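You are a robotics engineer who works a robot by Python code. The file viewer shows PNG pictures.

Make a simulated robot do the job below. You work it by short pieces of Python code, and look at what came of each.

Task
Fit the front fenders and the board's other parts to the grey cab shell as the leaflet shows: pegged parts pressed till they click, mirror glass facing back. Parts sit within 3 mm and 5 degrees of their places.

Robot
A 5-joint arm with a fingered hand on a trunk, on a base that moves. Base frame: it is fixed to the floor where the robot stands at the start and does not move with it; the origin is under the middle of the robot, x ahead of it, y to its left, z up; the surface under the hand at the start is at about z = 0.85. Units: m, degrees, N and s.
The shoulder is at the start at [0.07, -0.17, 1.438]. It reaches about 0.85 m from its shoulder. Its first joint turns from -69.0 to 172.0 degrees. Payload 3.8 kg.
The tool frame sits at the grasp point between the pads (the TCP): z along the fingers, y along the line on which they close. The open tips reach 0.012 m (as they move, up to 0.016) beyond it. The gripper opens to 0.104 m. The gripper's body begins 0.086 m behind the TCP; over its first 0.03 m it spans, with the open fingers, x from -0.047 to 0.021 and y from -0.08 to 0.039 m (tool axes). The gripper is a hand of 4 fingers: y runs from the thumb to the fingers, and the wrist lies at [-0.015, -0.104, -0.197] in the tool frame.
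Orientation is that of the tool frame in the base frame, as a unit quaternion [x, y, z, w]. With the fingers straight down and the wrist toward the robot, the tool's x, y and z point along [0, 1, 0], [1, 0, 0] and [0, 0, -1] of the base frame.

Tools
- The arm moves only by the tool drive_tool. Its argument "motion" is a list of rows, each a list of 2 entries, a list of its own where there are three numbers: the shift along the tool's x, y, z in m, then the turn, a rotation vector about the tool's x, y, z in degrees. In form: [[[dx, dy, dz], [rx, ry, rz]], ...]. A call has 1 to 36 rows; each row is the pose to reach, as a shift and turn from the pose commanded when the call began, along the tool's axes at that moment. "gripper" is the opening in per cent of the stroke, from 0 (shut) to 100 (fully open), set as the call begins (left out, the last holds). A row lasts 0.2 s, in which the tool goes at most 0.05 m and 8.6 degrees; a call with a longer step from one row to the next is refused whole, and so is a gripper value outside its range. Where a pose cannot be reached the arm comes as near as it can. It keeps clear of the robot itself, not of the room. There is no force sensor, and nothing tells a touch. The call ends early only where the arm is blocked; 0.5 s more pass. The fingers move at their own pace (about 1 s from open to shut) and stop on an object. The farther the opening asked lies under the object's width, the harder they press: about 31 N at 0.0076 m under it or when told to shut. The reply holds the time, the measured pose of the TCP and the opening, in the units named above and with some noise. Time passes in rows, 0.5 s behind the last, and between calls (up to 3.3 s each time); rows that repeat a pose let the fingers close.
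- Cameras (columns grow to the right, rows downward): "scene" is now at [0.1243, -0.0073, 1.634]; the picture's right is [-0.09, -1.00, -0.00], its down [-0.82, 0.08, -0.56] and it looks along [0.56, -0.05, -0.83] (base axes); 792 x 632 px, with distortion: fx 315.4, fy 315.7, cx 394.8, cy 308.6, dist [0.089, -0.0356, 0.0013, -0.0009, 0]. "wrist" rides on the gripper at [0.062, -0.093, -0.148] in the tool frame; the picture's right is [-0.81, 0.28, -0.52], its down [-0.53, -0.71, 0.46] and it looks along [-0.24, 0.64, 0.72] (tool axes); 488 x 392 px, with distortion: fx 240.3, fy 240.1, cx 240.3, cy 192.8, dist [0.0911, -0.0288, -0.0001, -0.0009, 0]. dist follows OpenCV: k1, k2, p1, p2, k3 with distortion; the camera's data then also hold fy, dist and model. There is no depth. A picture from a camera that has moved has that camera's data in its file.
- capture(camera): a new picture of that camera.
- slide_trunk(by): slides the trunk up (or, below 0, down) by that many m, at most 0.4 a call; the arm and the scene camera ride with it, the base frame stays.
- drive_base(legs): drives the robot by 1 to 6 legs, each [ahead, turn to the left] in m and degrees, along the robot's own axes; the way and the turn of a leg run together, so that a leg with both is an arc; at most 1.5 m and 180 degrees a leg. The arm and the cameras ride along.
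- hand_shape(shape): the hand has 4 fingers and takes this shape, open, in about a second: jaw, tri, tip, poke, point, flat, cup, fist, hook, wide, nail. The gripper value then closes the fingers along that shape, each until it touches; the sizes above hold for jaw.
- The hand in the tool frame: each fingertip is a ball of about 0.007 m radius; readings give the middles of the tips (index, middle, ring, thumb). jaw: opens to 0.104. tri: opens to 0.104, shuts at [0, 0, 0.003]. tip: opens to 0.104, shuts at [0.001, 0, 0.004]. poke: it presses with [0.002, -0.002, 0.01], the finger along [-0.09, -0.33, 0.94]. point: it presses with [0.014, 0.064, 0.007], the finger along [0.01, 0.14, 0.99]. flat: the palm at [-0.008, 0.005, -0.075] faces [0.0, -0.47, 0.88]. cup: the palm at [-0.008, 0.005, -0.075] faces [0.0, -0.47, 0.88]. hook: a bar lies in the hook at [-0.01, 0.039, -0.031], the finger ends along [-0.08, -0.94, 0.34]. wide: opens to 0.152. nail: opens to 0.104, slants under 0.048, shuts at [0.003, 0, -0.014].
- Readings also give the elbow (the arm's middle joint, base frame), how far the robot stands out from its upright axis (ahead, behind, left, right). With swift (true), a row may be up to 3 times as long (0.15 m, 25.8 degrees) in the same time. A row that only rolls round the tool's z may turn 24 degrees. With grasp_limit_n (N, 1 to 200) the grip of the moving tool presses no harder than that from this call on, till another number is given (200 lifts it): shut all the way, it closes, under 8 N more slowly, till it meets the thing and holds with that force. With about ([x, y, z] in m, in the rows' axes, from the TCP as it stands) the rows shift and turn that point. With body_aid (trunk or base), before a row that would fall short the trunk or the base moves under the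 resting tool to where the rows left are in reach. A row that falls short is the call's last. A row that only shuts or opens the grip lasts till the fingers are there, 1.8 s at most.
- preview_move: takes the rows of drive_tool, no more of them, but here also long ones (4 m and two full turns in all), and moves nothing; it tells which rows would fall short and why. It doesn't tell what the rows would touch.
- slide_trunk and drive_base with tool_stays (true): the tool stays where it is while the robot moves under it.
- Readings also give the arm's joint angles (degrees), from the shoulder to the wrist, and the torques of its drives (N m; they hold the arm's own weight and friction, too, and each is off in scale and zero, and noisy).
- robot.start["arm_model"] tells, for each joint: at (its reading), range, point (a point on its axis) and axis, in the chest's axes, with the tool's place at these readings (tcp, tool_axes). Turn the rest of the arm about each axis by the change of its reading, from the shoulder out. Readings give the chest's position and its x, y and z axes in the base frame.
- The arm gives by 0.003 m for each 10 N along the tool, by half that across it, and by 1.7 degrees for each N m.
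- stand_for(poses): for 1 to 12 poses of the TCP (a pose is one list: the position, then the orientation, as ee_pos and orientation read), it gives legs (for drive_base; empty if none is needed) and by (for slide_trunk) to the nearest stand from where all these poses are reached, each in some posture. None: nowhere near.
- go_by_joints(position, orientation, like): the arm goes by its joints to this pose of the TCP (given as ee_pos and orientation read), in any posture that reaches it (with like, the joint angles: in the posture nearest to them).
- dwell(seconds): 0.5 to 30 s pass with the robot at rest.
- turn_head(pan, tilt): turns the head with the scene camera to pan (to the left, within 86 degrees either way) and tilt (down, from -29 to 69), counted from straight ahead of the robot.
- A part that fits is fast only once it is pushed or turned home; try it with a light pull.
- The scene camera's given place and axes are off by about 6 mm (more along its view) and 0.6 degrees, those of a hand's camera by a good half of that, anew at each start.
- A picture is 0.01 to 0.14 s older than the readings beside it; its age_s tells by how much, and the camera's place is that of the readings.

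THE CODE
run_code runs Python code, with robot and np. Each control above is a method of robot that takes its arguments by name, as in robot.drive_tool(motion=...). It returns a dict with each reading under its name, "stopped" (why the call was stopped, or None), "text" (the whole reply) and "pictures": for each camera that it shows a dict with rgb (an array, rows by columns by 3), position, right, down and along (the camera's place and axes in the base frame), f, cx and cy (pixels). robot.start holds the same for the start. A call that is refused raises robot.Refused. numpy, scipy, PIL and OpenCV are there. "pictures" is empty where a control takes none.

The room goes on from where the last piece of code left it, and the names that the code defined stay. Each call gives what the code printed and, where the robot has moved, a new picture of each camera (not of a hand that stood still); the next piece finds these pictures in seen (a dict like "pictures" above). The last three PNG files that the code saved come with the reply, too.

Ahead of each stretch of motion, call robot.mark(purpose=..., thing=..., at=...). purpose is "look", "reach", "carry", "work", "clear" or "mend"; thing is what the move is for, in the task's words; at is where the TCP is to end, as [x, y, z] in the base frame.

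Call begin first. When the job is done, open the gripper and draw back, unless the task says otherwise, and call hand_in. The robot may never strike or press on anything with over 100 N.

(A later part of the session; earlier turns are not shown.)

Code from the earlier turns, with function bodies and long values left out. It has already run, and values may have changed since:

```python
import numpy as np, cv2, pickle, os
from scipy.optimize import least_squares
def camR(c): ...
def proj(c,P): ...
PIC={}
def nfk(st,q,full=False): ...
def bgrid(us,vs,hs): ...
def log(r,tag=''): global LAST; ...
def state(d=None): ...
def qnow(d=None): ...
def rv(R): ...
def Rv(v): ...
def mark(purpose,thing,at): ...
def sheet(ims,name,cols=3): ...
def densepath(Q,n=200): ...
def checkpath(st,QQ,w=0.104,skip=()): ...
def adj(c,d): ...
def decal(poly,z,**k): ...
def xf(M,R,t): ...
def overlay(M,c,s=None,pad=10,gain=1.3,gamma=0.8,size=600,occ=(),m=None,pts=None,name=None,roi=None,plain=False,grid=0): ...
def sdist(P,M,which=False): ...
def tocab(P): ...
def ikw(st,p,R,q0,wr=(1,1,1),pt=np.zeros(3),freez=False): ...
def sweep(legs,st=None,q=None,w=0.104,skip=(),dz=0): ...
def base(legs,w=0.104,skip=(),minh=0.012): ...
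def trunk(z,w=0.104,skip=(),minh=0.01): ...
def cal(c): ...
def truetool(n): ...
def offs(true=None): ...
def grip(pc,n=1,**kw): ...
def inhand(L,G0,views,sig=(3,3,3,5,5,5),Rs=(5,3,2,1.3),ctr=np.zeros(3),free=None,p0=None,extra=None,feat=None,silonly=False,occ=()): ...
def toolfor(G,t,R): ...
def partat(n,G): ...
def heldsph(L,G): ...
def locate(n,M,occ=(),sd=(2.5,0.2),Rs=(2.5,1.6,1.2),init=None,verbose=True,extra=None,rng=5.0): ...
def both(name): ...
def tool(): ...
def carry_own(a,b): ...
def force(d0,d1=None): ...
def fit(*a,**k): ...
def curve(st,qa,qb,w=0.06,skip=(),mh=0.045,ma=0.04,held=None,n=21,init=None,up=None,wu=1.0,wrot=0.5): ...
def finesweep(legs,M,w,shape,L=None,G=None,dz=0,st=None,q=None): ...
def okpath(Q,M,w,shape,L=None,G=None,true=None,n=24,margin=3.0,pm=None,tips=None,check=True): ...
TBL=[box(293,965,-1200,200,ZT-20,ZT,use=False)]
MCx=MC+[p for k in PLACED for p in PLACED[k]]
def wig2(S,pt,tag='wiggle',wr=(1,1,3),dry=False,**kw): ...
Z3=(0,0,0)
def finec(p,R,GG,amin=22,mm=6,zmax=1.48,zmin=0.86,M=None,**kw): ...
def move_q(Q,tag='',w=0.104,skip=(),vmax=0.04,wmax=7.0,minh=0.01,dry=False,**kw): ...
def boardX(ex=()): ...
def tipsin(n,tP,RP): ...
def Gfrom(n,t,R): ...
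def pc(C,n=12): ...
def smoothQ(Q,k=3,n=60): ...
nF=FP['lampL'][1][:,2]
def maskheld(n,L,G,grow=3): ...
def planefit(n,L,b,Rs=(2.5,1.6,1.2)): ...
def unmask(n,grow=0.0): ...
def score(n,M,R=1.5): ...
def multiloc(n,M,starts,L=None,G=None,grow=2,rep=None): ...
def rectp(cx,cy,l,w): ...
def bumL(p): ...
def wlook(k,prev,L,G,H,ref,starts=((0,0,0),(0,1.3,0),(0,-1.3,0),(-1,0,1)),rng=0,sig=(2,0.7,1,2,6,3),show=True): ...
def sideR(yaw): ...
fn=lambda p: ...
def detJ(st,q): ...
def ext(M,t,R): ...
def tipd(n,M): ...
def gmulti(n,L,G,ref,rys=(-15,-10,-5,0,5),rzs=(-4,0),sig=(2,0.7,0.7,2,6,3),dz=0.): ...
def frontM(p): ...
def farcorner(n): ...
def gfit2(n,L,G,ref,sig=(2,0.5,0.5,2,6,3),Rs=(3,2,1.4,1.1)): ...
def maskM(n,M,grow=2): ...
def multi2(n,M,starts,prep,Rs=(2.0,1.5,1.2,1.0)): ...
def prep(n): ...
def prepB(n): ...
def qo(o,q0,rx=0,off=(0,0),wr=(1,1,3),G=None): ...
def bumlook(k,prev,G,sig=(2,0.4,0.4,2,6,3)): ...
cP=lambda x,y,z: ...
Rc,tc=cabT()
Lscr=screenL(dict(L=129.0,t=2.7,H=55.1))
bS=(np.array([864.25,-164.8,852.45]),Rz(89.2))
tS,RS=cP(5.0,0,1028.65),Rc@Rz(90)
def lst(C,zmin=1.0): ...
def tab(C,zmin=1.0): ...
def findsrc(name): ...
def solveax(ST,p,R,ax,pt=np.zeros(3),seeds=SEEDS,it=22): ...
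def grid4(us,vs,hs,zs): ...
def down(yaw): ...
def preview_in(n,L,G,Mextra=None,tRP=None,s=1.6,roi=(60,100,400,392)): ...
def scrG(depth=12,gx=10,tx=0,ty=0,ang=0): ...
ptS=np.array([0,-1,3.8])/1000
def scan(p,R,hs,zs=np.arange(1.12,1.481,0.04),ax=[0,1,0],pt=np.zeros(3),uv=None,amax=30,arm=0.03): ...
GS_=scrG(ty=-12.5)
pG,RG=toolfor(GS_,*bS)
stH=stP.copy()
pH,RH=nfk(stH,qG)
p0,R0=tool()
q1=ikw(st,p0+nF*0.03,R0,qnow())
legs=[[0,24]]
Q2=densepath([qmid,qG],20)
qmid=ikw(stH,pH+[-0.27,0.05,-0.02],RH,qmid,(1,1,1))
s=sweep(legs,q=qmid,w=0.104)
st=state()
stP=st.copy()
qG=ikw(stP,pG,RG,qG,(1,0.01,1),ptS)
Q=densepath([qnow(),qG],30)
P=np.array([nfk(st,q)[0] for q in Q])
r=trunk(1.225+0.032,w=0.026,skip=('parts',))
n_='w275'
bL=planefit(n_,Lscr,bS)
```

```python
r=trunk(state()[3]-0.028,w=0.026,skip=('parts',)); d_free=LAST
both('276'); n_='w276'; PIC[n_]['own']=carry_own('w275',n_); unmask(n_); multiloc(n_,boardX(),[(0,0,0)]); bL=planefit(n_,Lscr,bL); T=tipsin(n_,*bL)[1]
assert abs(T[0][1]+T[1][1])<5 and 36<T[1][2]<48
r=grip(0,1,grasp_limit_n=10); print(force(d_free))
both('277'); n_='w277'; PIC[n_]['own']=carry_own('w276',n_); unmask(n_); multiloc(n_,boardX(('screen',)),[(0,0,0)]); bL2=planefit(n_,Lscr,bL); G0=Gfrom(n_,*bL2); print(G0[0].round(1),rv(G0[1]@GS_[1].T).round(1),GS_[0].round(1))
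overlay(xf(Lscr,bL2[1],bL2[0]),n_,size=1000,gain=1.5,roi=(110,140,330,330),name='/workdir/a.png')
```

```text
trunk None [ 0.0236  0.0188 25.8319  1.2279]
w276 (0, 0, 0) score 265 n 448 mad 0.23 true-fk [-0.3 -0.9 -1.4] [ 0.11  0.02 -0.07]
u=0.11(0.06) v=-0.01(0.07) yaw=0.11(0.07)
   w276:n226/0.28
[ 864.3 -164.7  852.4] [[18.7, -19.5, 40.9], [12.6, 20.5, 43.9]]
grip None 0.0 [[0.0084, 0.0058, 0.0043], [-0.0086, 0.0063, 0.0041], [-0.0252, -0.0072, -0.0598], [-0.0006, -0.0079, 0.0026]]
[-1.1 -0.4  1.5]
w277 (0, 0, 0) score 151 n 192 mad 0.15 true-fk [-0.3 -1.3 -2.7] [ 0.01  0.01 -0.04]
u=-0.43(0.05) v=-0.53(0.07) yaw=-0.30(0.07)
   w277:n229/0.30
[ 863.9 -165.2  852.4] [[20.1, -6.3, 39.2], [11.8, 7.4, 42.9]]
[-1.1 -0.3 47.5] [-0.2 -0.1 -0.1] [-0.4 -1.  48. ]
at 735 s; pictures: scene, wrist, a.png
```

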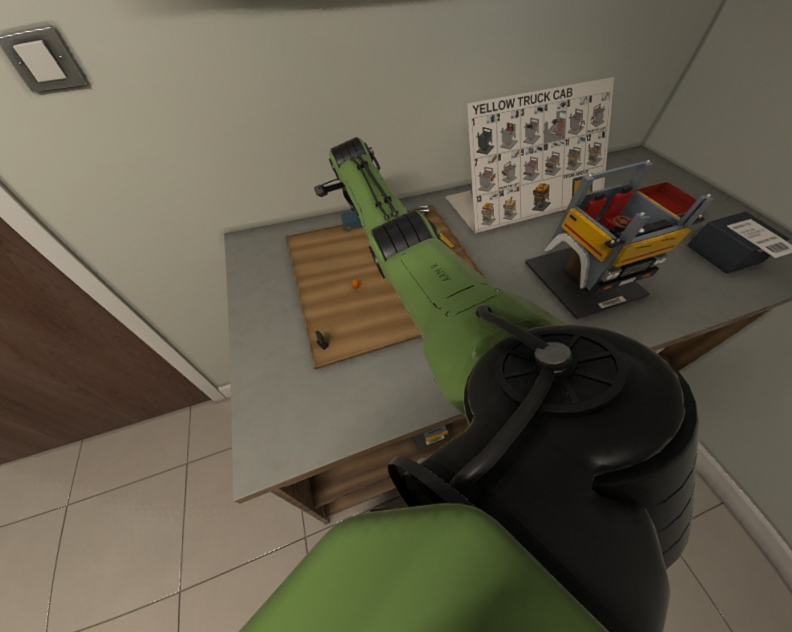

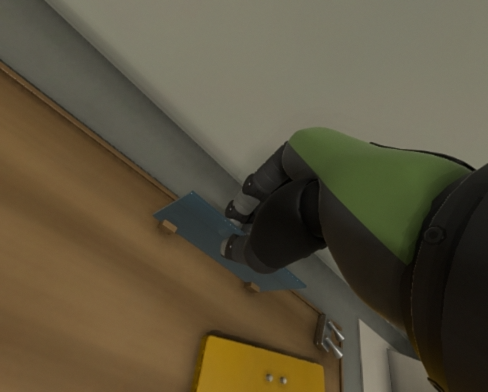

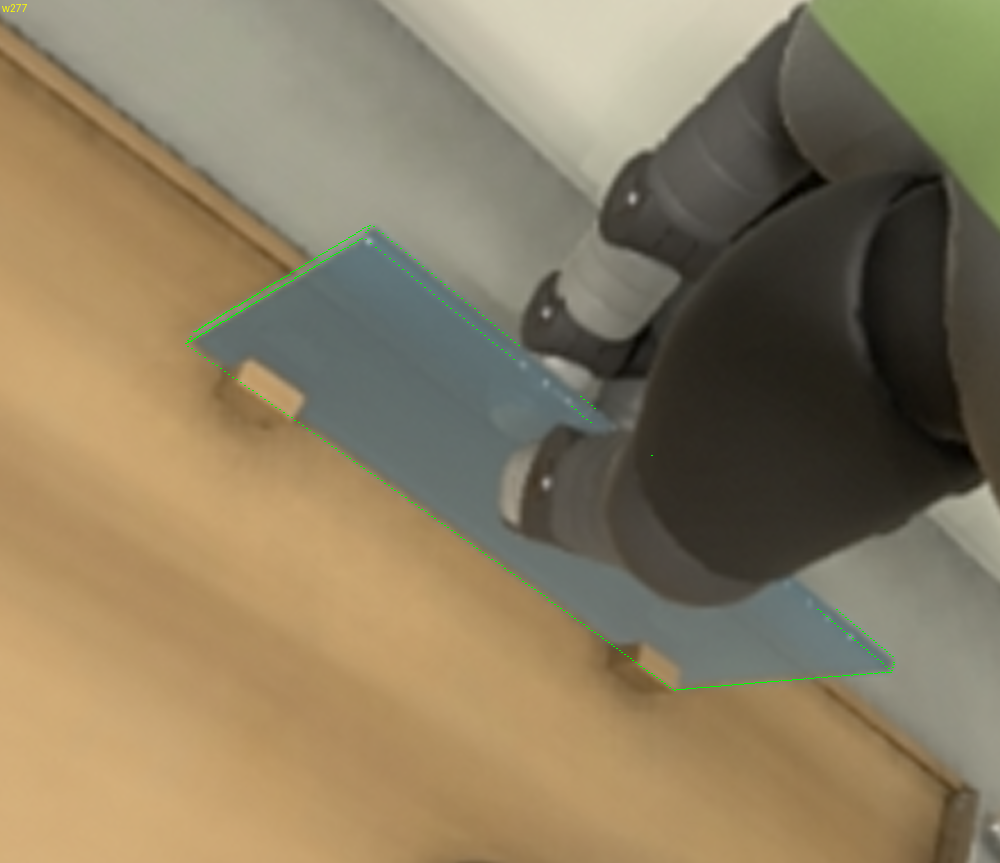

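```python
pT_,RT_=toolfor(G0,tS,RS); mark('carry','windscreen',pT_)
print(sweep([],w=0.004,skip=('parts',),dz=1.48-state()[3]))
r=trunk(1.48,w=0.004,skip=('parts',)); print(LAST['fingertips'])
both('278'); n_='w278'; PIC[n_]['own']=carry_own('w277',n_)
CS_=np.array([0,-1.,3.8])
def sfit(n,G,sig=(2,1.5,2,4,4,4),Rs=(3,2,1.4,1.1),L=None):
    unmask(n,-1.0); G3=inhand(Lscr if L is None else L,G,[n],sig=sig,Rs=Rs,ctr=CS_); print(G3[0].round(2),rv(G3[1]@GS_[1].T).round(2),tipsin(n,*partat(n,G3))[1]); return G3
Gb=sfit('w277',G0); GL=sfit(n_,G0)
overlay(xf(Lscr,*partat(n_,GL)[::-1]),n_,size=1000,gain=1.5,roi=(110,140,330,330),name='/workdir/a.png')
```

```text
{'hand': 0.04, 'arm': 0.067, 'umax': 0.024, 'end': array([ 0.0241,  0.019 , 25.8319,  1.48  ])}
trunk None [ 0.0258  0.0194 25.8319  1.4789]
[[0.0086, 0.0051, 0.0045], [-0.009, 0.0053, 0.004], [-0.0247, -0.0045, -0.0652], [-0.0006, -0.0079, 0.0026]]
tx=-0.14(0.06) ty=0.11(0.26) tz=0.38(0.38) rx=-0.25(0.13) ry=0.45(0.16) rz=-0.05(0.11)
   w277:n344/0.18
[-0.91  0.03 47.86] [-0.41  0.4  -0.17] [[20.3, -6.2, 39.5], [12.0, 7.5, 43.2]]
tx=0.80(0.06) ty=-0.66(0.20) tz=-0.19(0.30) rx=2.46(0.11) ry=1.76(0.13) rz=0.42(0.08)
   w278:n344/0.08
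[ 1.03 -2.81 47.3 ] [2.29 1.71 0.3 ] [[19.5, -6.3, 39.0], [10.8, 6.8, 42.6]]
at 739 s; pictures: scene, wrist, a.png
```

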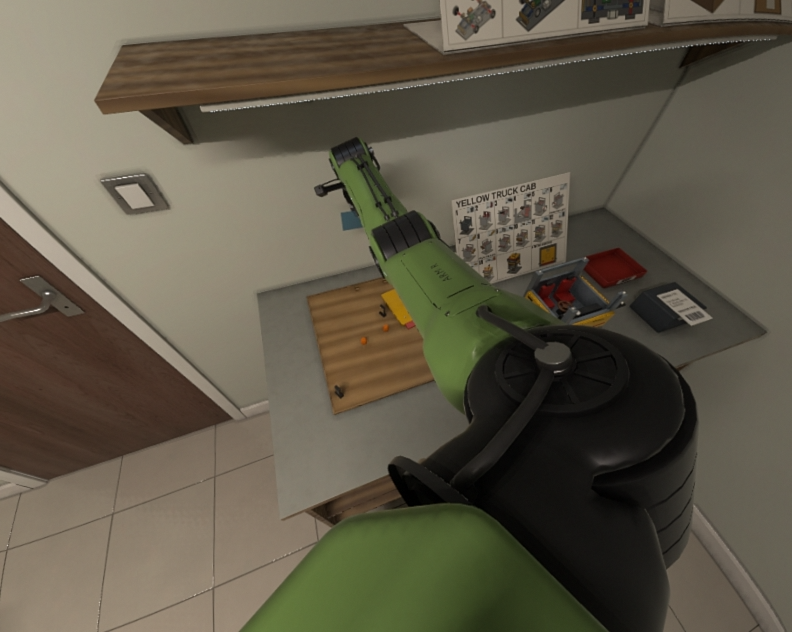

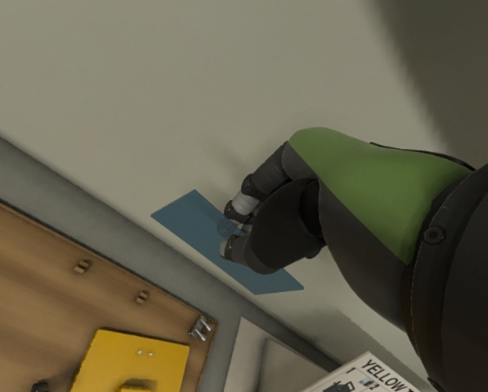

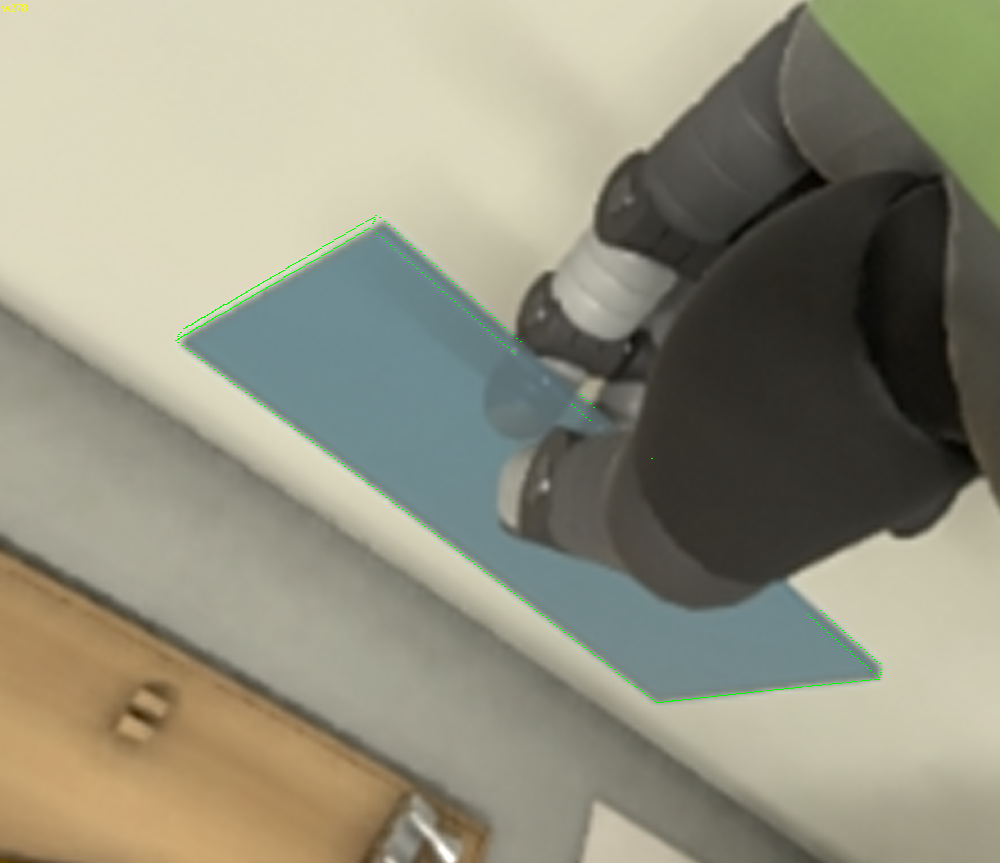

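```python
st=state(); p2,R2=toolfor(GL,tS+[0,0,60],RS); C=finec(p2,R2,bgrid([st[0]],[st[1]],np.arange(-22,-6,2.)),hc=-0.06,zmax=1.5); pc(C)
stT=st.copy(); stT[2]=-15.; x=ikw(stT,p2,R2,np.array([-52,125,88,1,107.]),(1,1,1),freez=True); qT=x[:5]; print(x)
Qc=curve(st,qnow(),qT,w=0.01,mh=0.04,held=heldsph(Lscr,GL)); Q=smoothQ(Qc,1.2); P=np.array([nfk(st,q)[0] for q in Q]); print(np.c_[(P[::6]*1000).round(0),np.array([nfk(st,q)[1][:,2] for q in Q[::6]]).round(2),np.array(Q[::6]).round()])
move_q(Q,'x',w=0.01,dry=True,wmax=6.5)
legs=[[0,stT[2]-st[2]]]; print(sweep(legs,q=qT,w=0.01,skip=('cab',)),finesweep(legs,MCx,2,'tri',Lscr,GL,q=qT))
print(nfk(stT,qT,True)[2:])
```

```text
[-49.6027 123.4579  90.8705  -2.5332 103.2143 143.4071]
[[ 867.   -157.   1150.      0.02   -0.22   -0.98   57.     28.     35.    -58.      4.  ]
 [ 867.   -177.   1144.      0.19   -0.24   -0.95   45.     31.     50.    -54.     11.  ]
 [ 854.   -192.   1144.      0.34   -0.23   -0.91   33.     35.     64.    -48.     20.  ]
 [ 830.   -208.   1149.      0.48   -0.21   -0.85   21.     40.     75.    -41.     29.  ]
 [ 800.   -223.   1160.      0.57   -0.15   -0.8     9.     48.     84.    -33.     39.  ]
 [ 771.   -233.   1173.      0.61   -0.09   -0.79   -3.     58.     91.    -26.     51.  ]
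 [ 746.   -234.   1185.      0.58   -0.03   -0.81  -14.     71.     95.    -20.     62.  ]
 [ 729.   -228.   1191.      0.5    -0.01   -0.86  -25.     85.     97.    -15.     74.  ]
 [ 721.   -217.   1192.      0.39   -0.04   -0.92  -34.     99.     96.    -10.     85.  ]
 [ 721.   -196.   1188.      0.27   -0.11   -0.96  -44.    114.     93.     -6.     96.  ]]
[16] rows {'hand': 0.055, 'at': 0.01, 'arm': 0.068, 'self': 0.193, 'qm': 16.4} every row is in reach
fine sweep {}
{'hand': 0.114, 'arm': 0.095, 'umax': 0.026, 'end': array([  0.0258,   0.0194, -15.    ,   1.4789])} 99
(array([ 0.0495, -0.1621,  1.4789]), array([ 0.1325, -0.4775,  1.5776]), array([ 0.315 , -0.5483,  1.3704]))
at 739 s; pictures: scene, wrist
```

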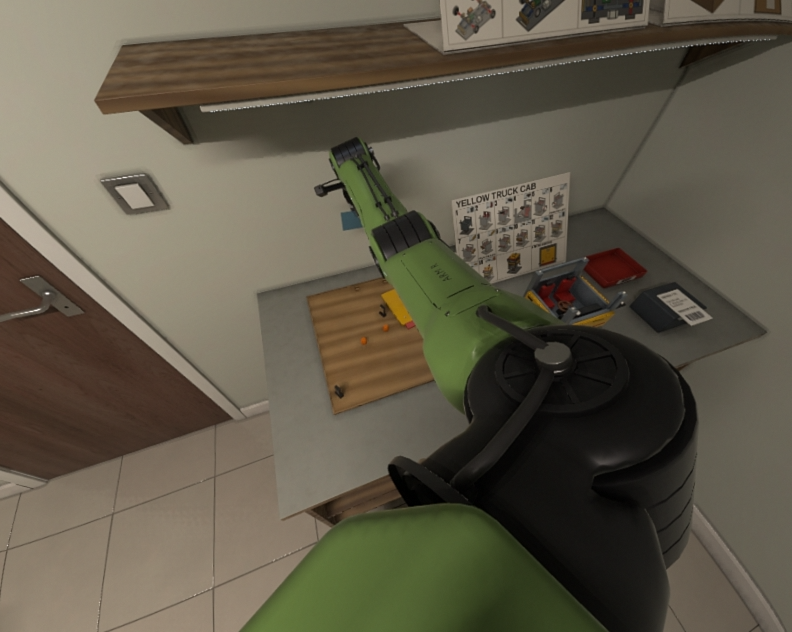

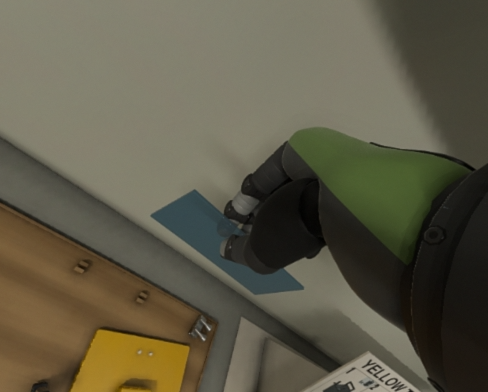

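```python
stT[2]=-13.; x=ikw(stT,p2,R2,qT,(1,1,1),freez=True); qT=x[:5]; print(x)
Q=smoothQ(curve(st,qnow(),qT,w=0.01,mh=0.04,held=heldsph(Lscr,GL)),1.2)
legs=[[0,stT[2]-st[2]]]; assert finesweep(legs,MCx,2,'tri',Lscr,GL,q=qT)>15
r=move_q(Q,'placing posture',w=0.01,wmax=6.5); assert not r['stopped']
r=base([[0,(-13-state()[2])/0.99]],w=0.01,skip=('cab',)); print(LAST['fingertips'])
both('279'); n_='w279'; PIC[n_]['own']=np.zeros(6); GL=sfit(n_,GL)
maskheld(n_,Lscr,GL,grow=3); locate(n_,MCx,rng=8)
overlay(MCx+xf(Lscr,*partat(n_,GL)[::-1]),n_,size=1200,gain=1.5,roi=(0,0,488,392),name='/workdir/a.png')
```

```text
[-50.2783 119.5953  90.4682  -3.5816 100.8807 145.0888]
fine sweep {'part': 27.3}
[15] rows {'hand': 0.055, 'at': 0.01, 'arm': 0.068, 'self': 0.193, 'qm': 15.7} every row is in reach
t 742.8 stop None | st [ 0.0237  0.018  25.8319  1.4806] q [-50.2 119.3  90.8  -4.4 100.6] 
  tcp [ 0.7139 -0.1995  1.1634] y [0.78   0.6244 0.0401] z [ 0.1887 -0.1736 -0.9666] w 0.0 tri
{'hand': 0.133, 'arm': 0.115, 'umax': 0.024, 'end': array([  0.0237,   0.018 , -13.3922,   1.4806])}
base None [  0.0247   0.018  -12.6893   1.4807]
[[0.0078, 0.0045, 0.0041], [-0.0086, 0.0051, 0.0043], [-0.0256, -0.0034, -0.0663], [-0.0006, -0.0079, 0.0026]]
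tx=-1.33(0.06) ty=-0.13(0.23) tz=0.01(0.35) rx=0.76(0.13) ry=-2.86(0.14) rz=1.92(0.09)
   w279:n392/0.16
[-2.4  -3.52 47.28] [ 3.02 -1.11  2.29] [[20.4, -5.4, 39.8], [11.9, 6.7, 42.4]]
w279 n 2799 mad 0.41 true-cam [-2.1  3.6 -2.5] [-0.09 -0.13 -0.63] true-ee [-1.8  2.2 -2.1] true-fk [-2.1  3.6 -2.5]
at 745 s; pictures: scene, wrist, a.png
```

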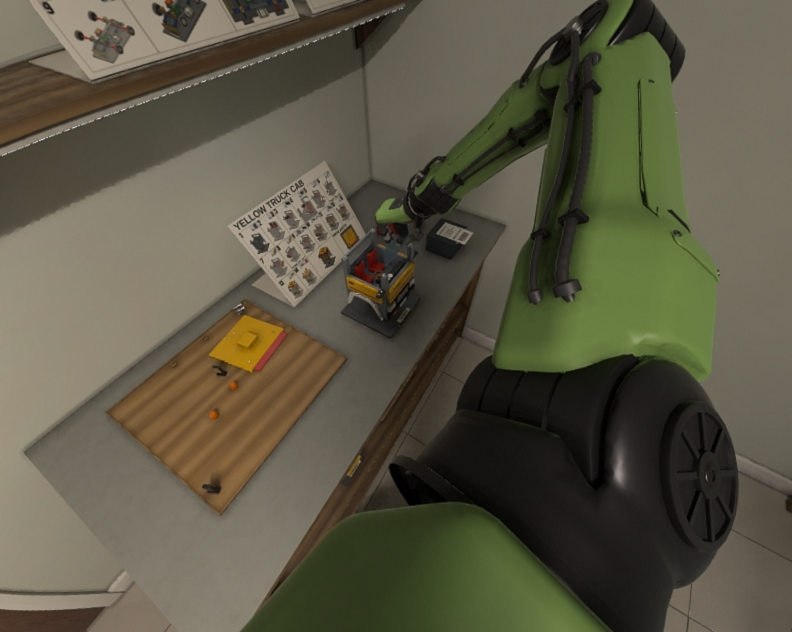

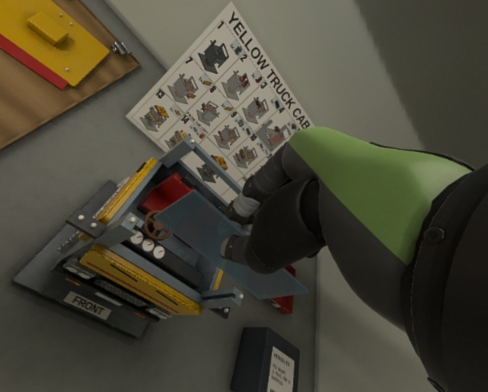

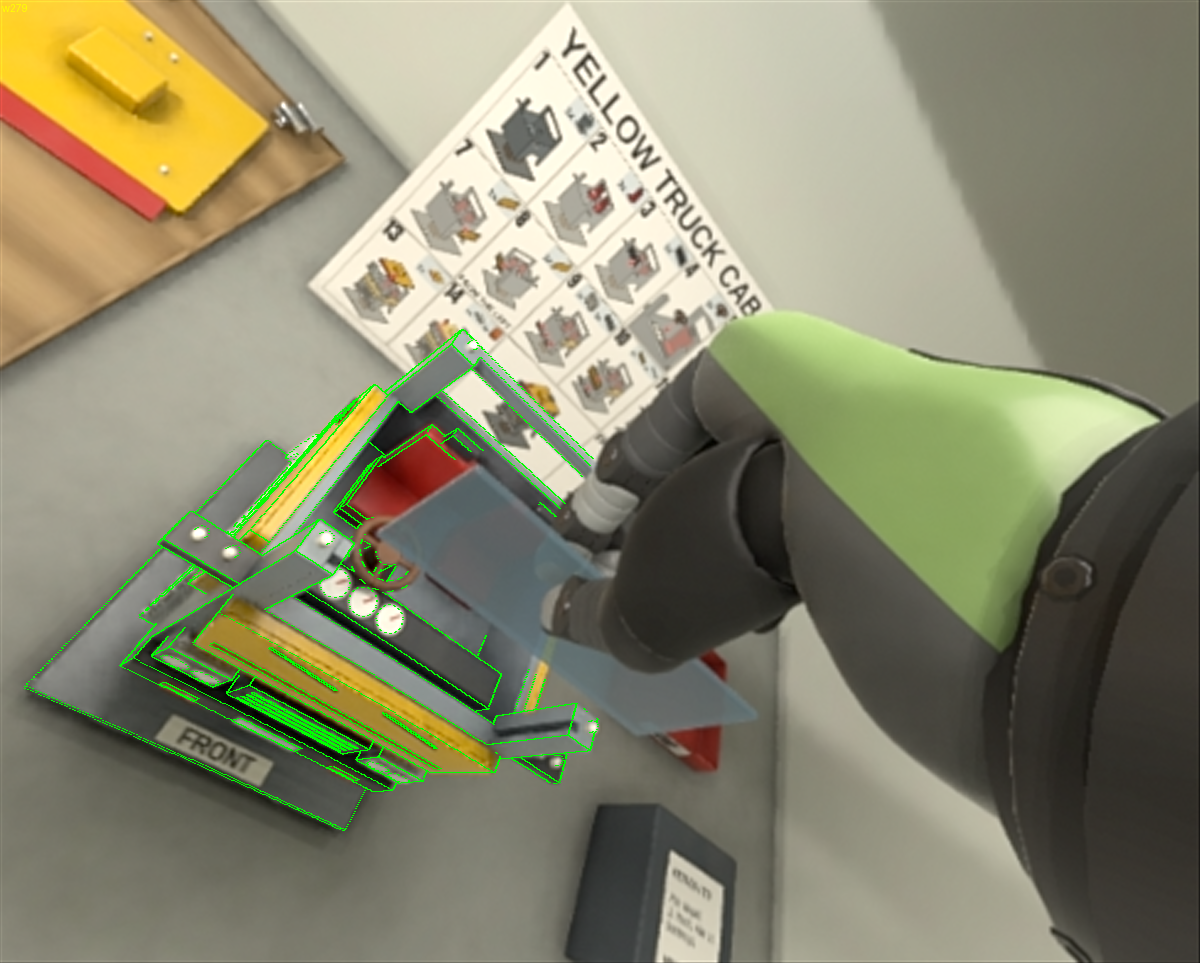

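```python
def srep(n,G):
    t,R=partat(n,G); P=tocab(t+np.array([[64.5,0,0],[-64.5,0,0]])@R.T); e=rv(RS.T@R)
    print(n,'corners off slot (x,y,above top): L',(P[0]-[5,64.5,1084.7]).round(2),'R',(P[1]-[5,-64.5,1084.7]).round(2),'lean,roll,yaw',e.round(2)); return P
multiloc(n_,MCx,[(0,0,0),(0,1.3,0),(0,-1.3,0),(1.3,0,0),(-1.3,0,0),(0,0,1.5)],Lscr,GL); srep(n_,GL)
def squareq(n,G,above,roll=0,dx=0,dy=0,dyaw=0,lean=0):
    """joint angles + trunk height that put the plate square, 'above' mm over the pillar tops"""
    R_=RS@Rv([lean,roll,dyaw]); t_=tS+Rc@np.array([dx,dy,1084.7-1028.65+above]); p,R=toolfor(G,t_,R_); st,q,dp,dR=offs(truetool(n))
    x=ikw(st,p-dp,dR.T@R,q,(1,1,1),G[0]/1000,freez=True); print('q',x[:5].round(2),'dq',(x[:5]-q).round(2),'trunk %.4f now %.4f'%(x[5]/100,st[3])); return x[:5],x[5]/100
qS,zS=squareq(n_,GL,5)
unmask(n_,-1); sheet([overlay(MCx+xf(Lscr,*partat(n_,GL)[::-1]),n_,size=700,gain=1.6,roi=r_) for r_ in ((105,190,185,270),(205,255,285,335))],'/workdir/a.png',2)
```

```text
w279 (0, 0, 0) score 2121 n 4299 mad 0.48 true-fk [-2.3  2.  -2.5] [ 0.57 -0.12 -0.45]
w279 (0, 1.3, 0) score 1684 n 3757 mad 0.53 true-fk [-2.1  8.  -2.5] [-0.48 -0.1  -0.69]
w279 (0, -1.3, 0) score 2273 n 4307 mad 0.43 true-fk [-2.   3.6 -2.5] [-0.1  -0.08 -0.63]
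w279 (1.3, 0, 0) score 2103 n 4303 mad 0.48 true-fk [-2.2  2.3 -2.4] [ 0.53 -0.11 -0.44]
w279 (-1.3, 0, 0) score 2118 n 4303 mad 0.47 true-fk [-2.3  2.1 -2.4] [ 0.56 -0.12 -0.45]
w279 (0, 0, 1.5) score 2118 n 4299 mad 0.48 true-fk [-2.2  2.  -2.4] [ 0.58 -0.12 -0.44]
w279 corners off slot (x,y,above top): L [ 1.65 -0.06 27.8 ] R [-4.58  0.3  35.13] lean,roll,yaw [-0.07  3.26 -2.77]
q [-48.64 118.3   87.33   3.88  99.56] dq [ 1.56 -1.   -3.57  8.38 -1.04] trunk 1.4440 now 1.4807
at 745 s; pictures: a.png
```

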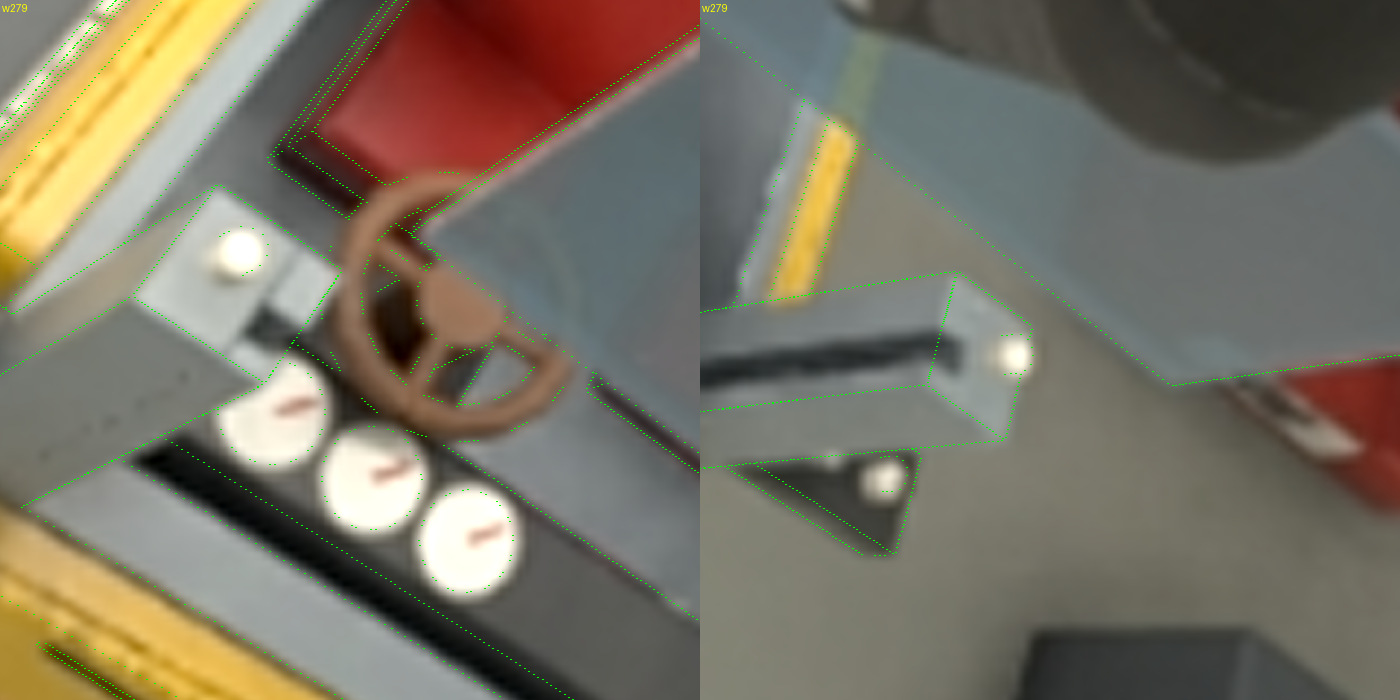

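```python
qS,zS=squareq(n_,GL,5.5,roll=2.0); tr=truetool(n_)
okpath([qS],MCx,2,'tri',Lscr,GL,true=tr,margin=5)
r=move_q([qS],'square',w=0.004,skip=('cab',),vmax=0.015,wmax=3); assert not r['stopped']
r=trunk(zS+0.001,w=0.004,skip=('cab',)); d_free=LAST
def slook(k,prev,G,starts=((0,0,0),(0,1.3,0),(0,-1.3,0)),sig=(2,1.0,1.0,4,4,4)):
    both(k); n='w'+k; PIC[n]['own']=carry_own(prev,n); G3=sfit(n,G,sig=sig); multiloc(n,MCx,starts,Lscr,G3); srep(n,G3); unmask(n,-1)
    t,R=partat(n,G3); c=cal(n); ims=[]
    for y in (63,-63):
        uv=proj(c,cP(5,y,1084.7)[None]/1000)[0]; roi=(int(uv[0]-22),int(uv[1]-22),int(uv[0]+22),int(uv[1]+22))
        ims+=[overlay(MCx[:12]+xf(Lscr,R,t),n,size=450,gain=1.6,roi=roi),overlay(MCx[:12],n,size=450,gain=1.8,roi=roi,plain=True)]
    sheet(ims,'/workdir/a.png',4); return n,G3
n_,GL=slook('280','w279',GL)
```

```text
q [-49.01 118.56  89.01   0.54  98.54] dq [ 1.19 -0.74 -1.89  5.04 -2.06] trunk 1.4479 now 1.4807
room {'part': (23.4, 0.0)} qm 15.8
[2] rows {'hand': 0.294, 'at': 0.0, 'arm': 0.07, 'self': 0.279, 'qm': 15.8} every row is in reach
t 746.5 stop None | st [  0.0241   0.0177 -12.6494   1.4807] q [-48.9 118.2  89.1   0.4  98.3] 
  tcp [ 0.4276 -0.583   1.1703] y [0.9979 0.0485 0.0431] z [ 0.0531 -0.2294 -0.9719] w 0.0 tri
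trunk None [  0.0235   0.0186 -12.6494   1.4483]
tx=-0.87(0.06) ty=0.25(0.21) tz=0.61(0.31) rx=0.09(0.12) ry=0.28(0.13) rz=-0.23(0.09)
   w280:n376/0.16
[-3.06 -3.33 47.9 ] [ 3.11 -0.84  2.05] [[21.4, -5.1, 40.2], [12.9, 7.0, 42.8]]
w280 (0, 0, 0) score 2121 n 4276 mad 0.45 true-fk [-1.4  1.5 -2. ] [ 0.58 -0.12 -0.39]
w280 (0, 1.3, 0) score 2004 n 4266 mad 0.49 true-fk [-1.5  2.3 -1.7] [ 0.42 -0.1  -0.34]
w280 (0, -1.3, 0) score 2211 n 4301 mad 0.43 true-fk [-1.3  2.8 -1.9] [-0.07 -0.09 -0.63]
w280 corners off slot (x,y,above top): L [ 0.13 -1.23  4.26] R [ 0.33 -1.16  8.21] lean,roll,yaw [-0.03  1.76  0.09]
at 748 s; pictures: scene, wrist, a.png
```

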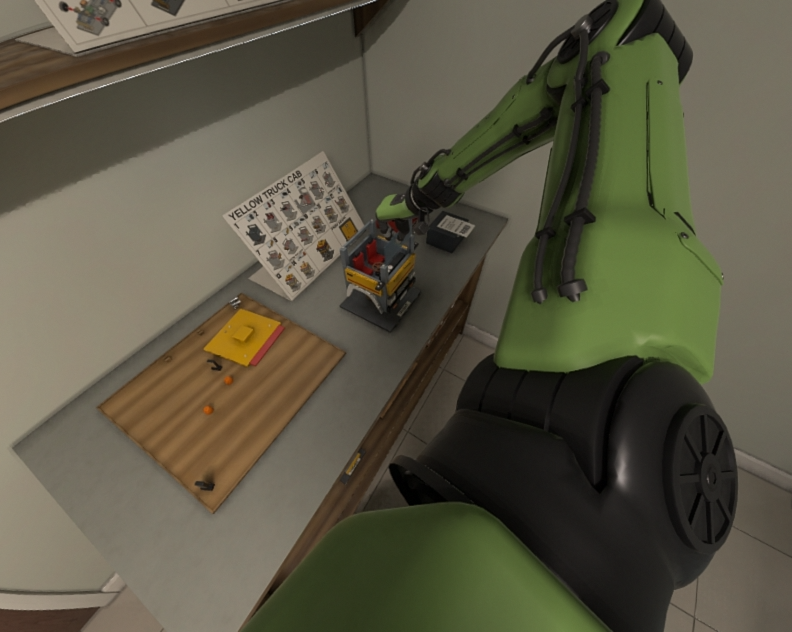

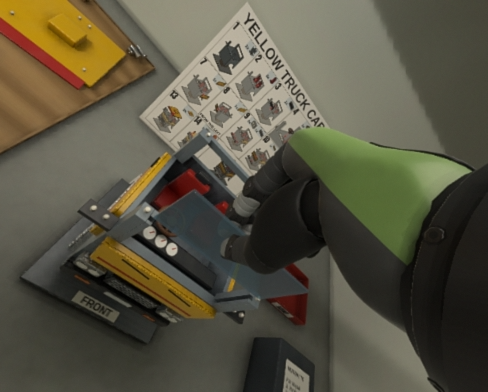

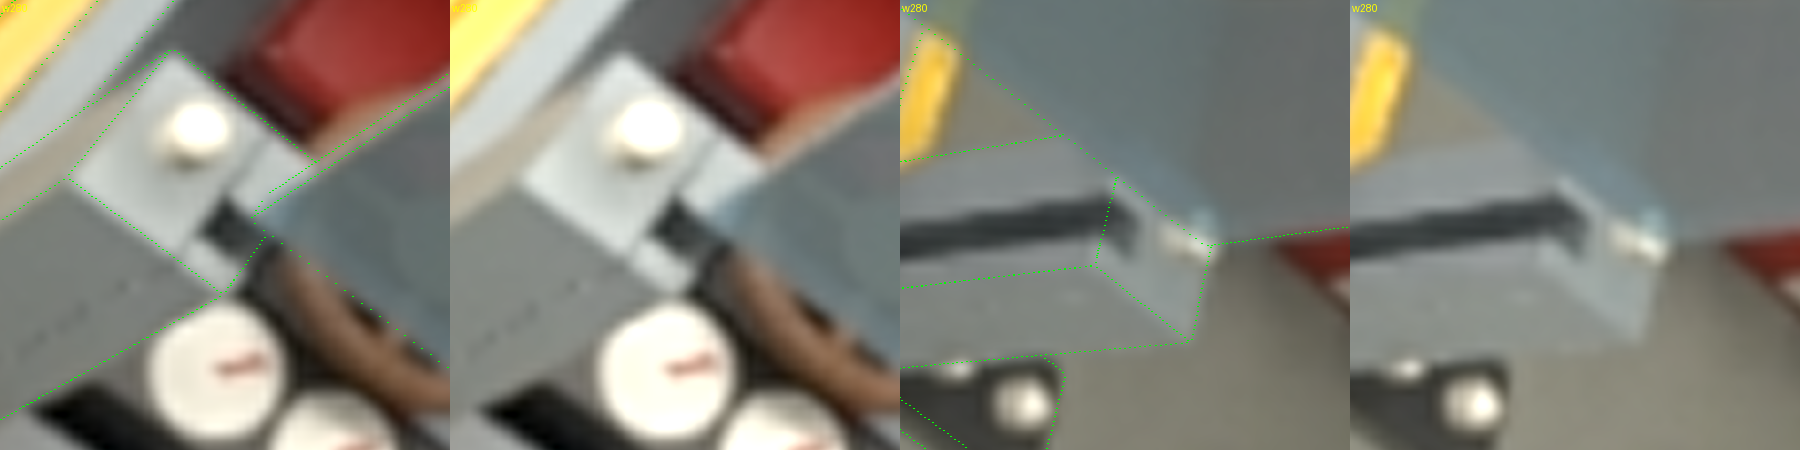

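```python
mark('work','windscreen',toolfor(GL,tS,RS)[0])
r=wig2([(np.array([-0.15,1.1,0]),Z3)],GL[0]/1000,tag='shift')
n_,GL=slook('281','w280',GL)
```

```text
planned turn [ 0.09 -0.14  0.04] shift [-0.1  1.1 -0. ]
shift went [-0.4  1.6 -1.6] [ 0.19 -0.05  0.04] w 0.0 None
tx=-0.03(0.06) ty=0.14(0.22) tz=0.21(0.33) rx=0.08(0.13) ry=-0.04(0.14) rz=0.04(0.10)
   w281:n370/0.17
[-3.12 -3.25 48.11] [ 3.19 -0.88  2.09] [[21.4, -5.0, 40.4], [12.9, 7.2, 43.0]]
w281 (0, 0, 0) score 2130 n 4263 mad 0.44 true-fk [-1.5  0.4 -1.2] [ 0.5  -0.21 -0.41]
w281 (0, 1.3, 0) score 1769 n 3747 mad 0.46 true-fk [-1.6  5.9 -1. ] [-0.55 -0.22 -0.68]
w281 (0, -1.3, 0) score 2137 n 4271 mad 0.45 true-fk [-1.5  0.2 -1.2] [ 0.54 -0.21 -0.39]
w281 corners off slot (x,y,above top): L [-0.51 -1.85  3.98] R [ 0.17 -1.82  6.22] lean,roll,yaw [-0.13  0.99  0.3 ]
at 748 s; pictures: scene, wrist, a.png
```

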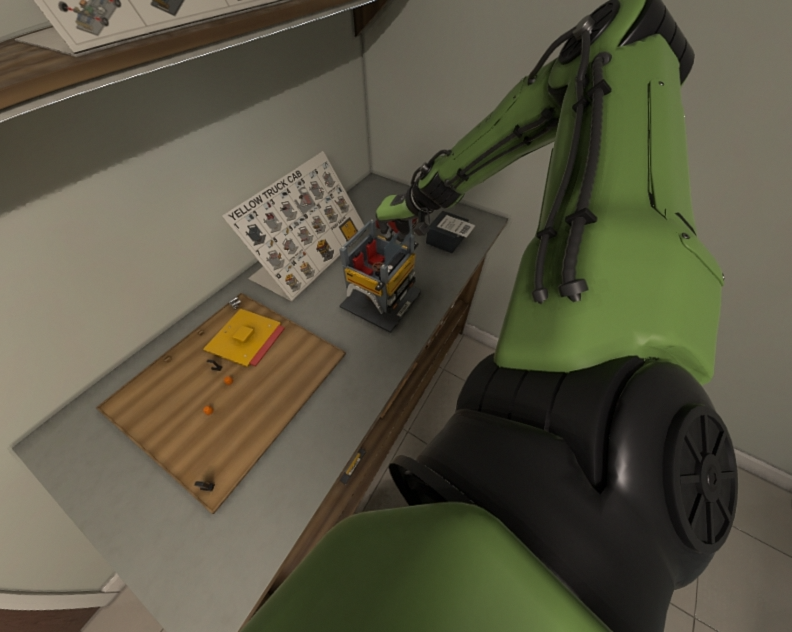

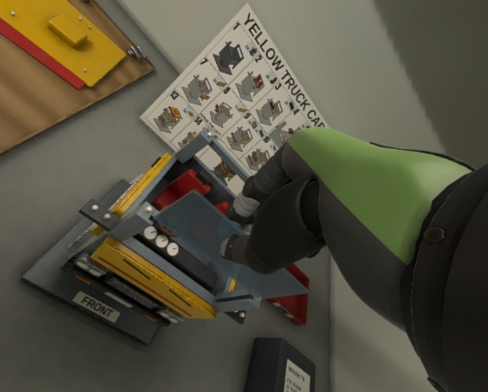

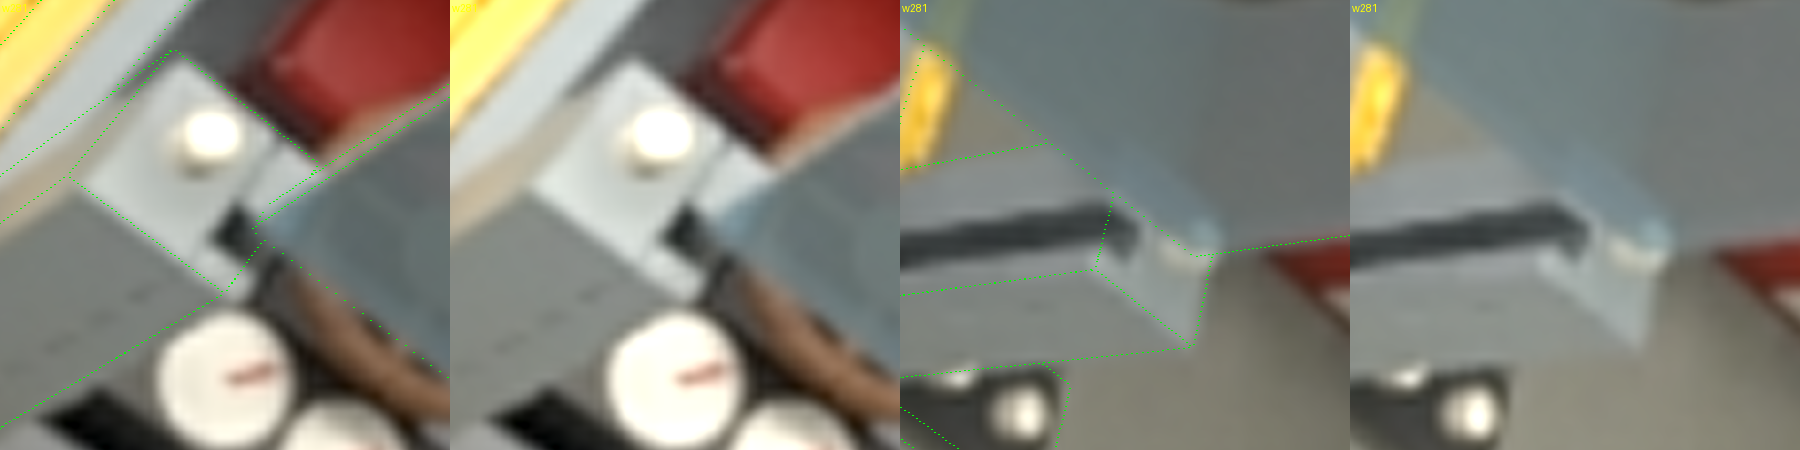

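```python
print(findsrc('decal')); print(findsrc('prism')); print(findsrc('measure')[:1500])
```

```text
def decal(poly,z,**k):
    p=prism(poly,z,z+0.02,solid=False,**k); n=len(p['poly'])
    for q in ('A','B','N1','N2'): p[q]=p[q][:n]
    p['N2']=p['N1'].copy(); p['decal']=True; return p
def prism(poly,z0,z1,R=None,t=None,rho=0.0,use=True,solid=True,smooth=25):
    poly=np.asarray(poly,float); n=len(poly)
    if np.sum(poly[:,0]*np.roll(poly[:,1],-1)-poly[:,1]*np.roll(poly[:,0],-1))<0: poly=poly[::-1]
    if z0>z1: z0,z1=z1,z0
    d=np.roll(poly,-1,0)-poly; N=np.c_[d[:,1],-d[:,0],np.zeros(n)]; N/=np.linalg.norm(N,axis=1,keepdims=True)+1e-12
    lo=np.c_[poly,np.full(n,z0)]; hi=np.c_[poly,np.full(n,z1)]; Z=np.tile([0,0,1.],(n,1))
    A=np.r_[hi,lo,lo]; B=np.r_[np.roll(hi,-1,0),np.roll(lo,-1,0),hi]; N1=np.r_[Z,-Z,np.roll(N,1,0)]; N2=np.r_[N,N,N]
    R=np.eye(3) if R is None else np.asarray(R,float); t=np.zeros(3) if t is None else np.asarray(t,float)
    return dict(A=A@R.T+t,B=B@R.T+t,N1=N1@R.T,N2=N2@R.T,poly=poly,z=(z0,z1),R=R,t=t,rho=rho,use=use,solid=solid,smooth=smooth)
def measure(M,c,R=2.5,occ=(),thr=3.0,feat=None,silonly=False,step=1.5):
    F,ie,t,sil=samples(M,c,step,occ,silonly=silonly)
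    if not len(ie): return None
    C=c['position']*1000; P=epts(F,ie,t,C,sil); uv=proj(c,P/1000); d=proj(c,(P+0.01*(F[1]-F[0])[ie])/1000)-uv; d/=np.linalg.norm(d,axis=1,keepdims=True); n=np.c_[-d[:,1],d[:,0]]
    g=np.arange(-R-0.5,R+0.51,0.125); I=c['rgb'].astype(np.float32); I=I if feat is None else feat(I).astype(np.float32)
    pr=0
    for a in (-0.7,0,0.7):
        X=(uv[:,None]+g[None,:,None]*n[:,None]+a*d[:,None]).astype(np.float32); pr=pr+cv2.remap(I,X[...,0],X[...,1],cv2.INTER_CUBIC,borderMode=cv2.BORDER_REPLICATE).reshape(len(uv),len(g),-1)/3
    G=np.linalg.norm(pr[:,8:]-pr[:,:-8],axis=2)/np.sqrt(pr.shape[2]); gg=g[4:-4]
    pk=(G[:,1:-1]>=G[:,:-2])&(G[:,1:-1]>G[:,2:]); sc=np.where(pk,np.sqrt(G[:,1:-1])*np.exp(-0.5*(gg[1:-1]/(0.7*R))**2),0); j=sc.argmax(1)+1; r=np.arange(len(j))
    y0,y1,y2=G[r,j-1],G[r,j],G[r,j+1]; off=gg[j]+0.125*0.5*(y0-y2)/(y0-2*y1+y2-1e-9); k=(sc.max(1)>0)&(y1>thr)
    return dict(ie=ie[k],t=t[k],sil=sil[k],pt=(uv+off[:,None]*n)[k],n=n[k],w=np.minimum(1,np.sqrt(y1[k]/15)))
at 748 s; pictures: none, as the robot has not moved
```

```python
SLOT=[]
for s in (1,-1): SLOT.append(decal([(2.85,s*60.4),(7.1,s*60.4),(7.1,s*65.35),(2.85,s*65.35)],1084.65))
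SLOT=xf(SLOT,Rc,tc)
def loc2(n,M,own0,sd=(1.5,0.15),Rs=(1.6,1.2,1.0)):
    PIC[n]['own']=np.array(own0,float); fit(lambda p:M,{},{},[n],Rs=Rs,own=np.array([sd[0]]*3+[sd[1]]*3),verbose=False); PIC[n]['own']=PIC[n]['own']+fit.own[0]
    s=score(n,M); p,R=truetool(n); pf,Rf=nfk(state(PIC[n]['read']),qnow(PIC[n]['read'])); return s,((p-pf)*1000).round(1),rv(R@Rf.T).round(2)
def loc3(n,M,own0,starts=((0,0,0),(0,1.2,0),(0,-1.2,0),(1.2,0,0),(-1.2,0,0),(0,0,1.5),(0,0,-1.5)),**kw):
    res=[]
    for d in starts:
        o=np.array(own0,float); o[:3]+=camR(PIC[n]).T@np.array(d,float); s,a,b=loc2(n,M,o,**kw); res.append((s,a,b,PIC[n]['own'].copy()))
    res.sort(key=lambda x:-x[0][0]); PIC[n]['own']=res[0][3]
    print(n,'score %.0f n %d mad %.2f'%res[0][0],'true-fk',res[0][1],res[0][2],'others',[int(r[0][0]) for r in res[1:]])
G280=(np.array([-3.06,-3.33,47.9]),Rv([3.11,-0.84,2.05])@GS_[1])
maskheld('w281',Lscr,GL,grow=2); loc3('w281',MCx+SLOT,carry_own('w280','w281')); srep('w281',GL)
maskheld('w280',Lscr,G280,grow=2); loc3('w280',MCx+SLOT,PIC['w280']['own'],starts=[(0,0,0)]); srep('w280',G280)
def sshow(n,G):
    t,R=partat(n,G); c=cal(n); ims=[]; unmask(n,-1)
    for y in (63,-63):
        uv=proj(c,cP(5,y,1084.7)[None]/1000)[0]; roi=(int(uv[0]-18),int(uv[1]-18),int(uv[0]+18),int(uv[1]+18))
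        ims+=[overlay(MCx[:12]+SLOT+xf(Lscr,R,t),n,size=450,gain=1.6,roi=roi),overlay(MCx[:12],n,size=450,gain=1.8,roi=roi,plain=True)]
    sheet(ims,'/workdir/a.png',4)
sshow('w281',GL)
```

```text
w281 score 2129 n 4267 mad 0.45 true-fk [-1.5  0.4 -1.1] [ 0.5  -0.2  -0.39] others [2087, 2070, 2068, 1756, 1663, 1659]
w281 corners off slot (x,y,above top): L [-0.5  -1.72  3.99] R [ 0.18 -1.69  6.31] lean,roll,yaw [-0.12  1.03  0.3 ]
w280 score 2219 n 4312 mad 0.44 true-fk [-1.3  2.9 -1.9] [-0.1  -0.1  -0.65] others []
w280 corners off slot (x,y,above top): L [ 0.14 -1.16  4.25] R [ 0.29 -1.1   8.26] lean,roll,yaw [-0.03  1.78  0.07]
at 748 s; pictures: a.png
```

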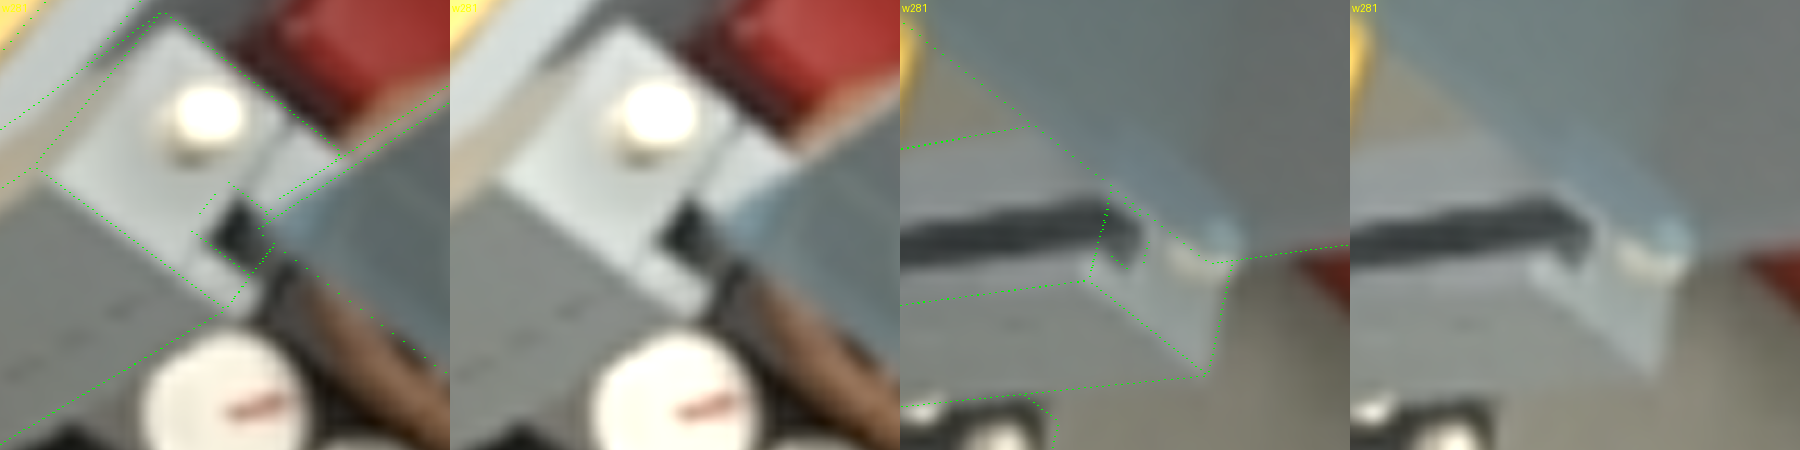

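```python
def raycast(c,uv,M):
    """3D points on model M behind the pixels (sphere tracing)"""
    K=np.array([[c['f'],0,c['cx']],[0,c.get('fy',c['f']),c['cy']],[0,0,1.]]); xy=cv2.undistortPoints(np.array(uv,np.float64)[:,None],K,np.array(c['dist'],float))[:,0]
    D=np.c_[xy,np.ones(len(xy))]@np.array([c['right'],c['down'],c['along']]); D/=np.linalg.norm(D,axis=1,keepdims=True); O=c['position']*1000; s=np.full(len(uv),40.); hit=np.zeros(len(uv),bool)
    Ms=[m for m in M if m['solid']]
    for i in range(70):
        d=sdist(O+D*s[:,None],Ms); hit|=d<0.45; s=np.where(hit,s,s+np.maximum(d,0.15))
    return O+D*s[:,None],hit&(s<900)
def track(ref,n,M,sd=(3,0.3),win=11,verbose=True):
    a,b=PIC[ref],PIC[n]; g=lambda c:np.clip(255*(c['rgb'].mean(2)/255)**0.6,0,255).astype(np.uint8); A,B=g(a),g(b)
    ma=cv2.erode((~a['mask']).astype(np.uint8),np.ones((9,9),np.uint8)); mb=cv2.erode((~b['mask']).astype(np.uint8),np.ones((9,9),np.uint8))
    pts=cv2.goodFeaturesToTrack(A,400,0.01,4,mask=ma)[:,0]; ca=cal(ref); P,hit=raycast(ca,pts,M); pts,P=pts[hit],P[hit]
    err=proj(ca,P/1000)-pts; cb=cal(n); guess=(proj(cb,P/1000)-err).astype(np.float32)
    q,s_,e_=cv2.calcOpticalFlowPyrLK(A,B,pts[:,None].astype(np.float32),guess[:,None].copy(),winSize=(win,win),maxLevel=1,flags=cv2.OPTFLOW_USE_INITIAL_FLOW,criteria=(3,40,0.005)); q=q[:,0]
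    iq=q.round().astype(int); ok=(s_[:,0]>0)&(iq[:,0]>4)&(iq[:,0]<B.shape[1]-5)&(iq[:,1]>4)&(iq[:,1]<B.shape[0]-5); ok[ok]&=mb[iq[ok,1],iq[ok,0]]>0
    P,q,err=P[ok],q[ok],err[ok]; S=np.array([sd[0]]*3+[sd[1]]*3)
    f=lambda x:np.r_[((proj(adj(cb,x),P/1000)-err-q)/0.2).ravel(),x/S]
    o=least_squares(f,np.zeros(6),loss='soft_l1'); o=least_squares(f,o.x,loss='cauchy'); b['own']=b['own']+o.x
    r=np.linalg.norm(f(o.x)[:-6].reshape(-1,2),axis=1)*0.2; p,R=truetool(n); pf,Rf=nfk(state(b['read']),qnow(b['read']))
    if verbose: print(n,'tracked',len(P),'median %.2f px'%np.median(r),'true-fk',((p-pf)*1000).round(1),rv(R@Rf.T).round(2))
maskheld('w280',Lscr,G280,grow=2); maskheld('w281',Lscr,GL,grow=2); PIC['w281']['own']=carry_own('w280','w281')
track('w280','w281',MCx); srep('w281',GL); print(score('w281',MCx+SLOT)); sshow('w281',GL)
```

```text
w281 tracked 151 median 0.12 px true-fk [-1.4  1.8 -1.1] [-0.18 -0.18 -0.66]
w281 corners off slot (x,y,above top): L [-0.21 -0.89  3.4 ] R [-0.14 -0.83  7.26] lean,roll,yaw [-0.1   1.71  0.03]
(2232.752195468714, 4278, np.float64(0.4298988905332104))
at 748 s; pictures: a.png
```

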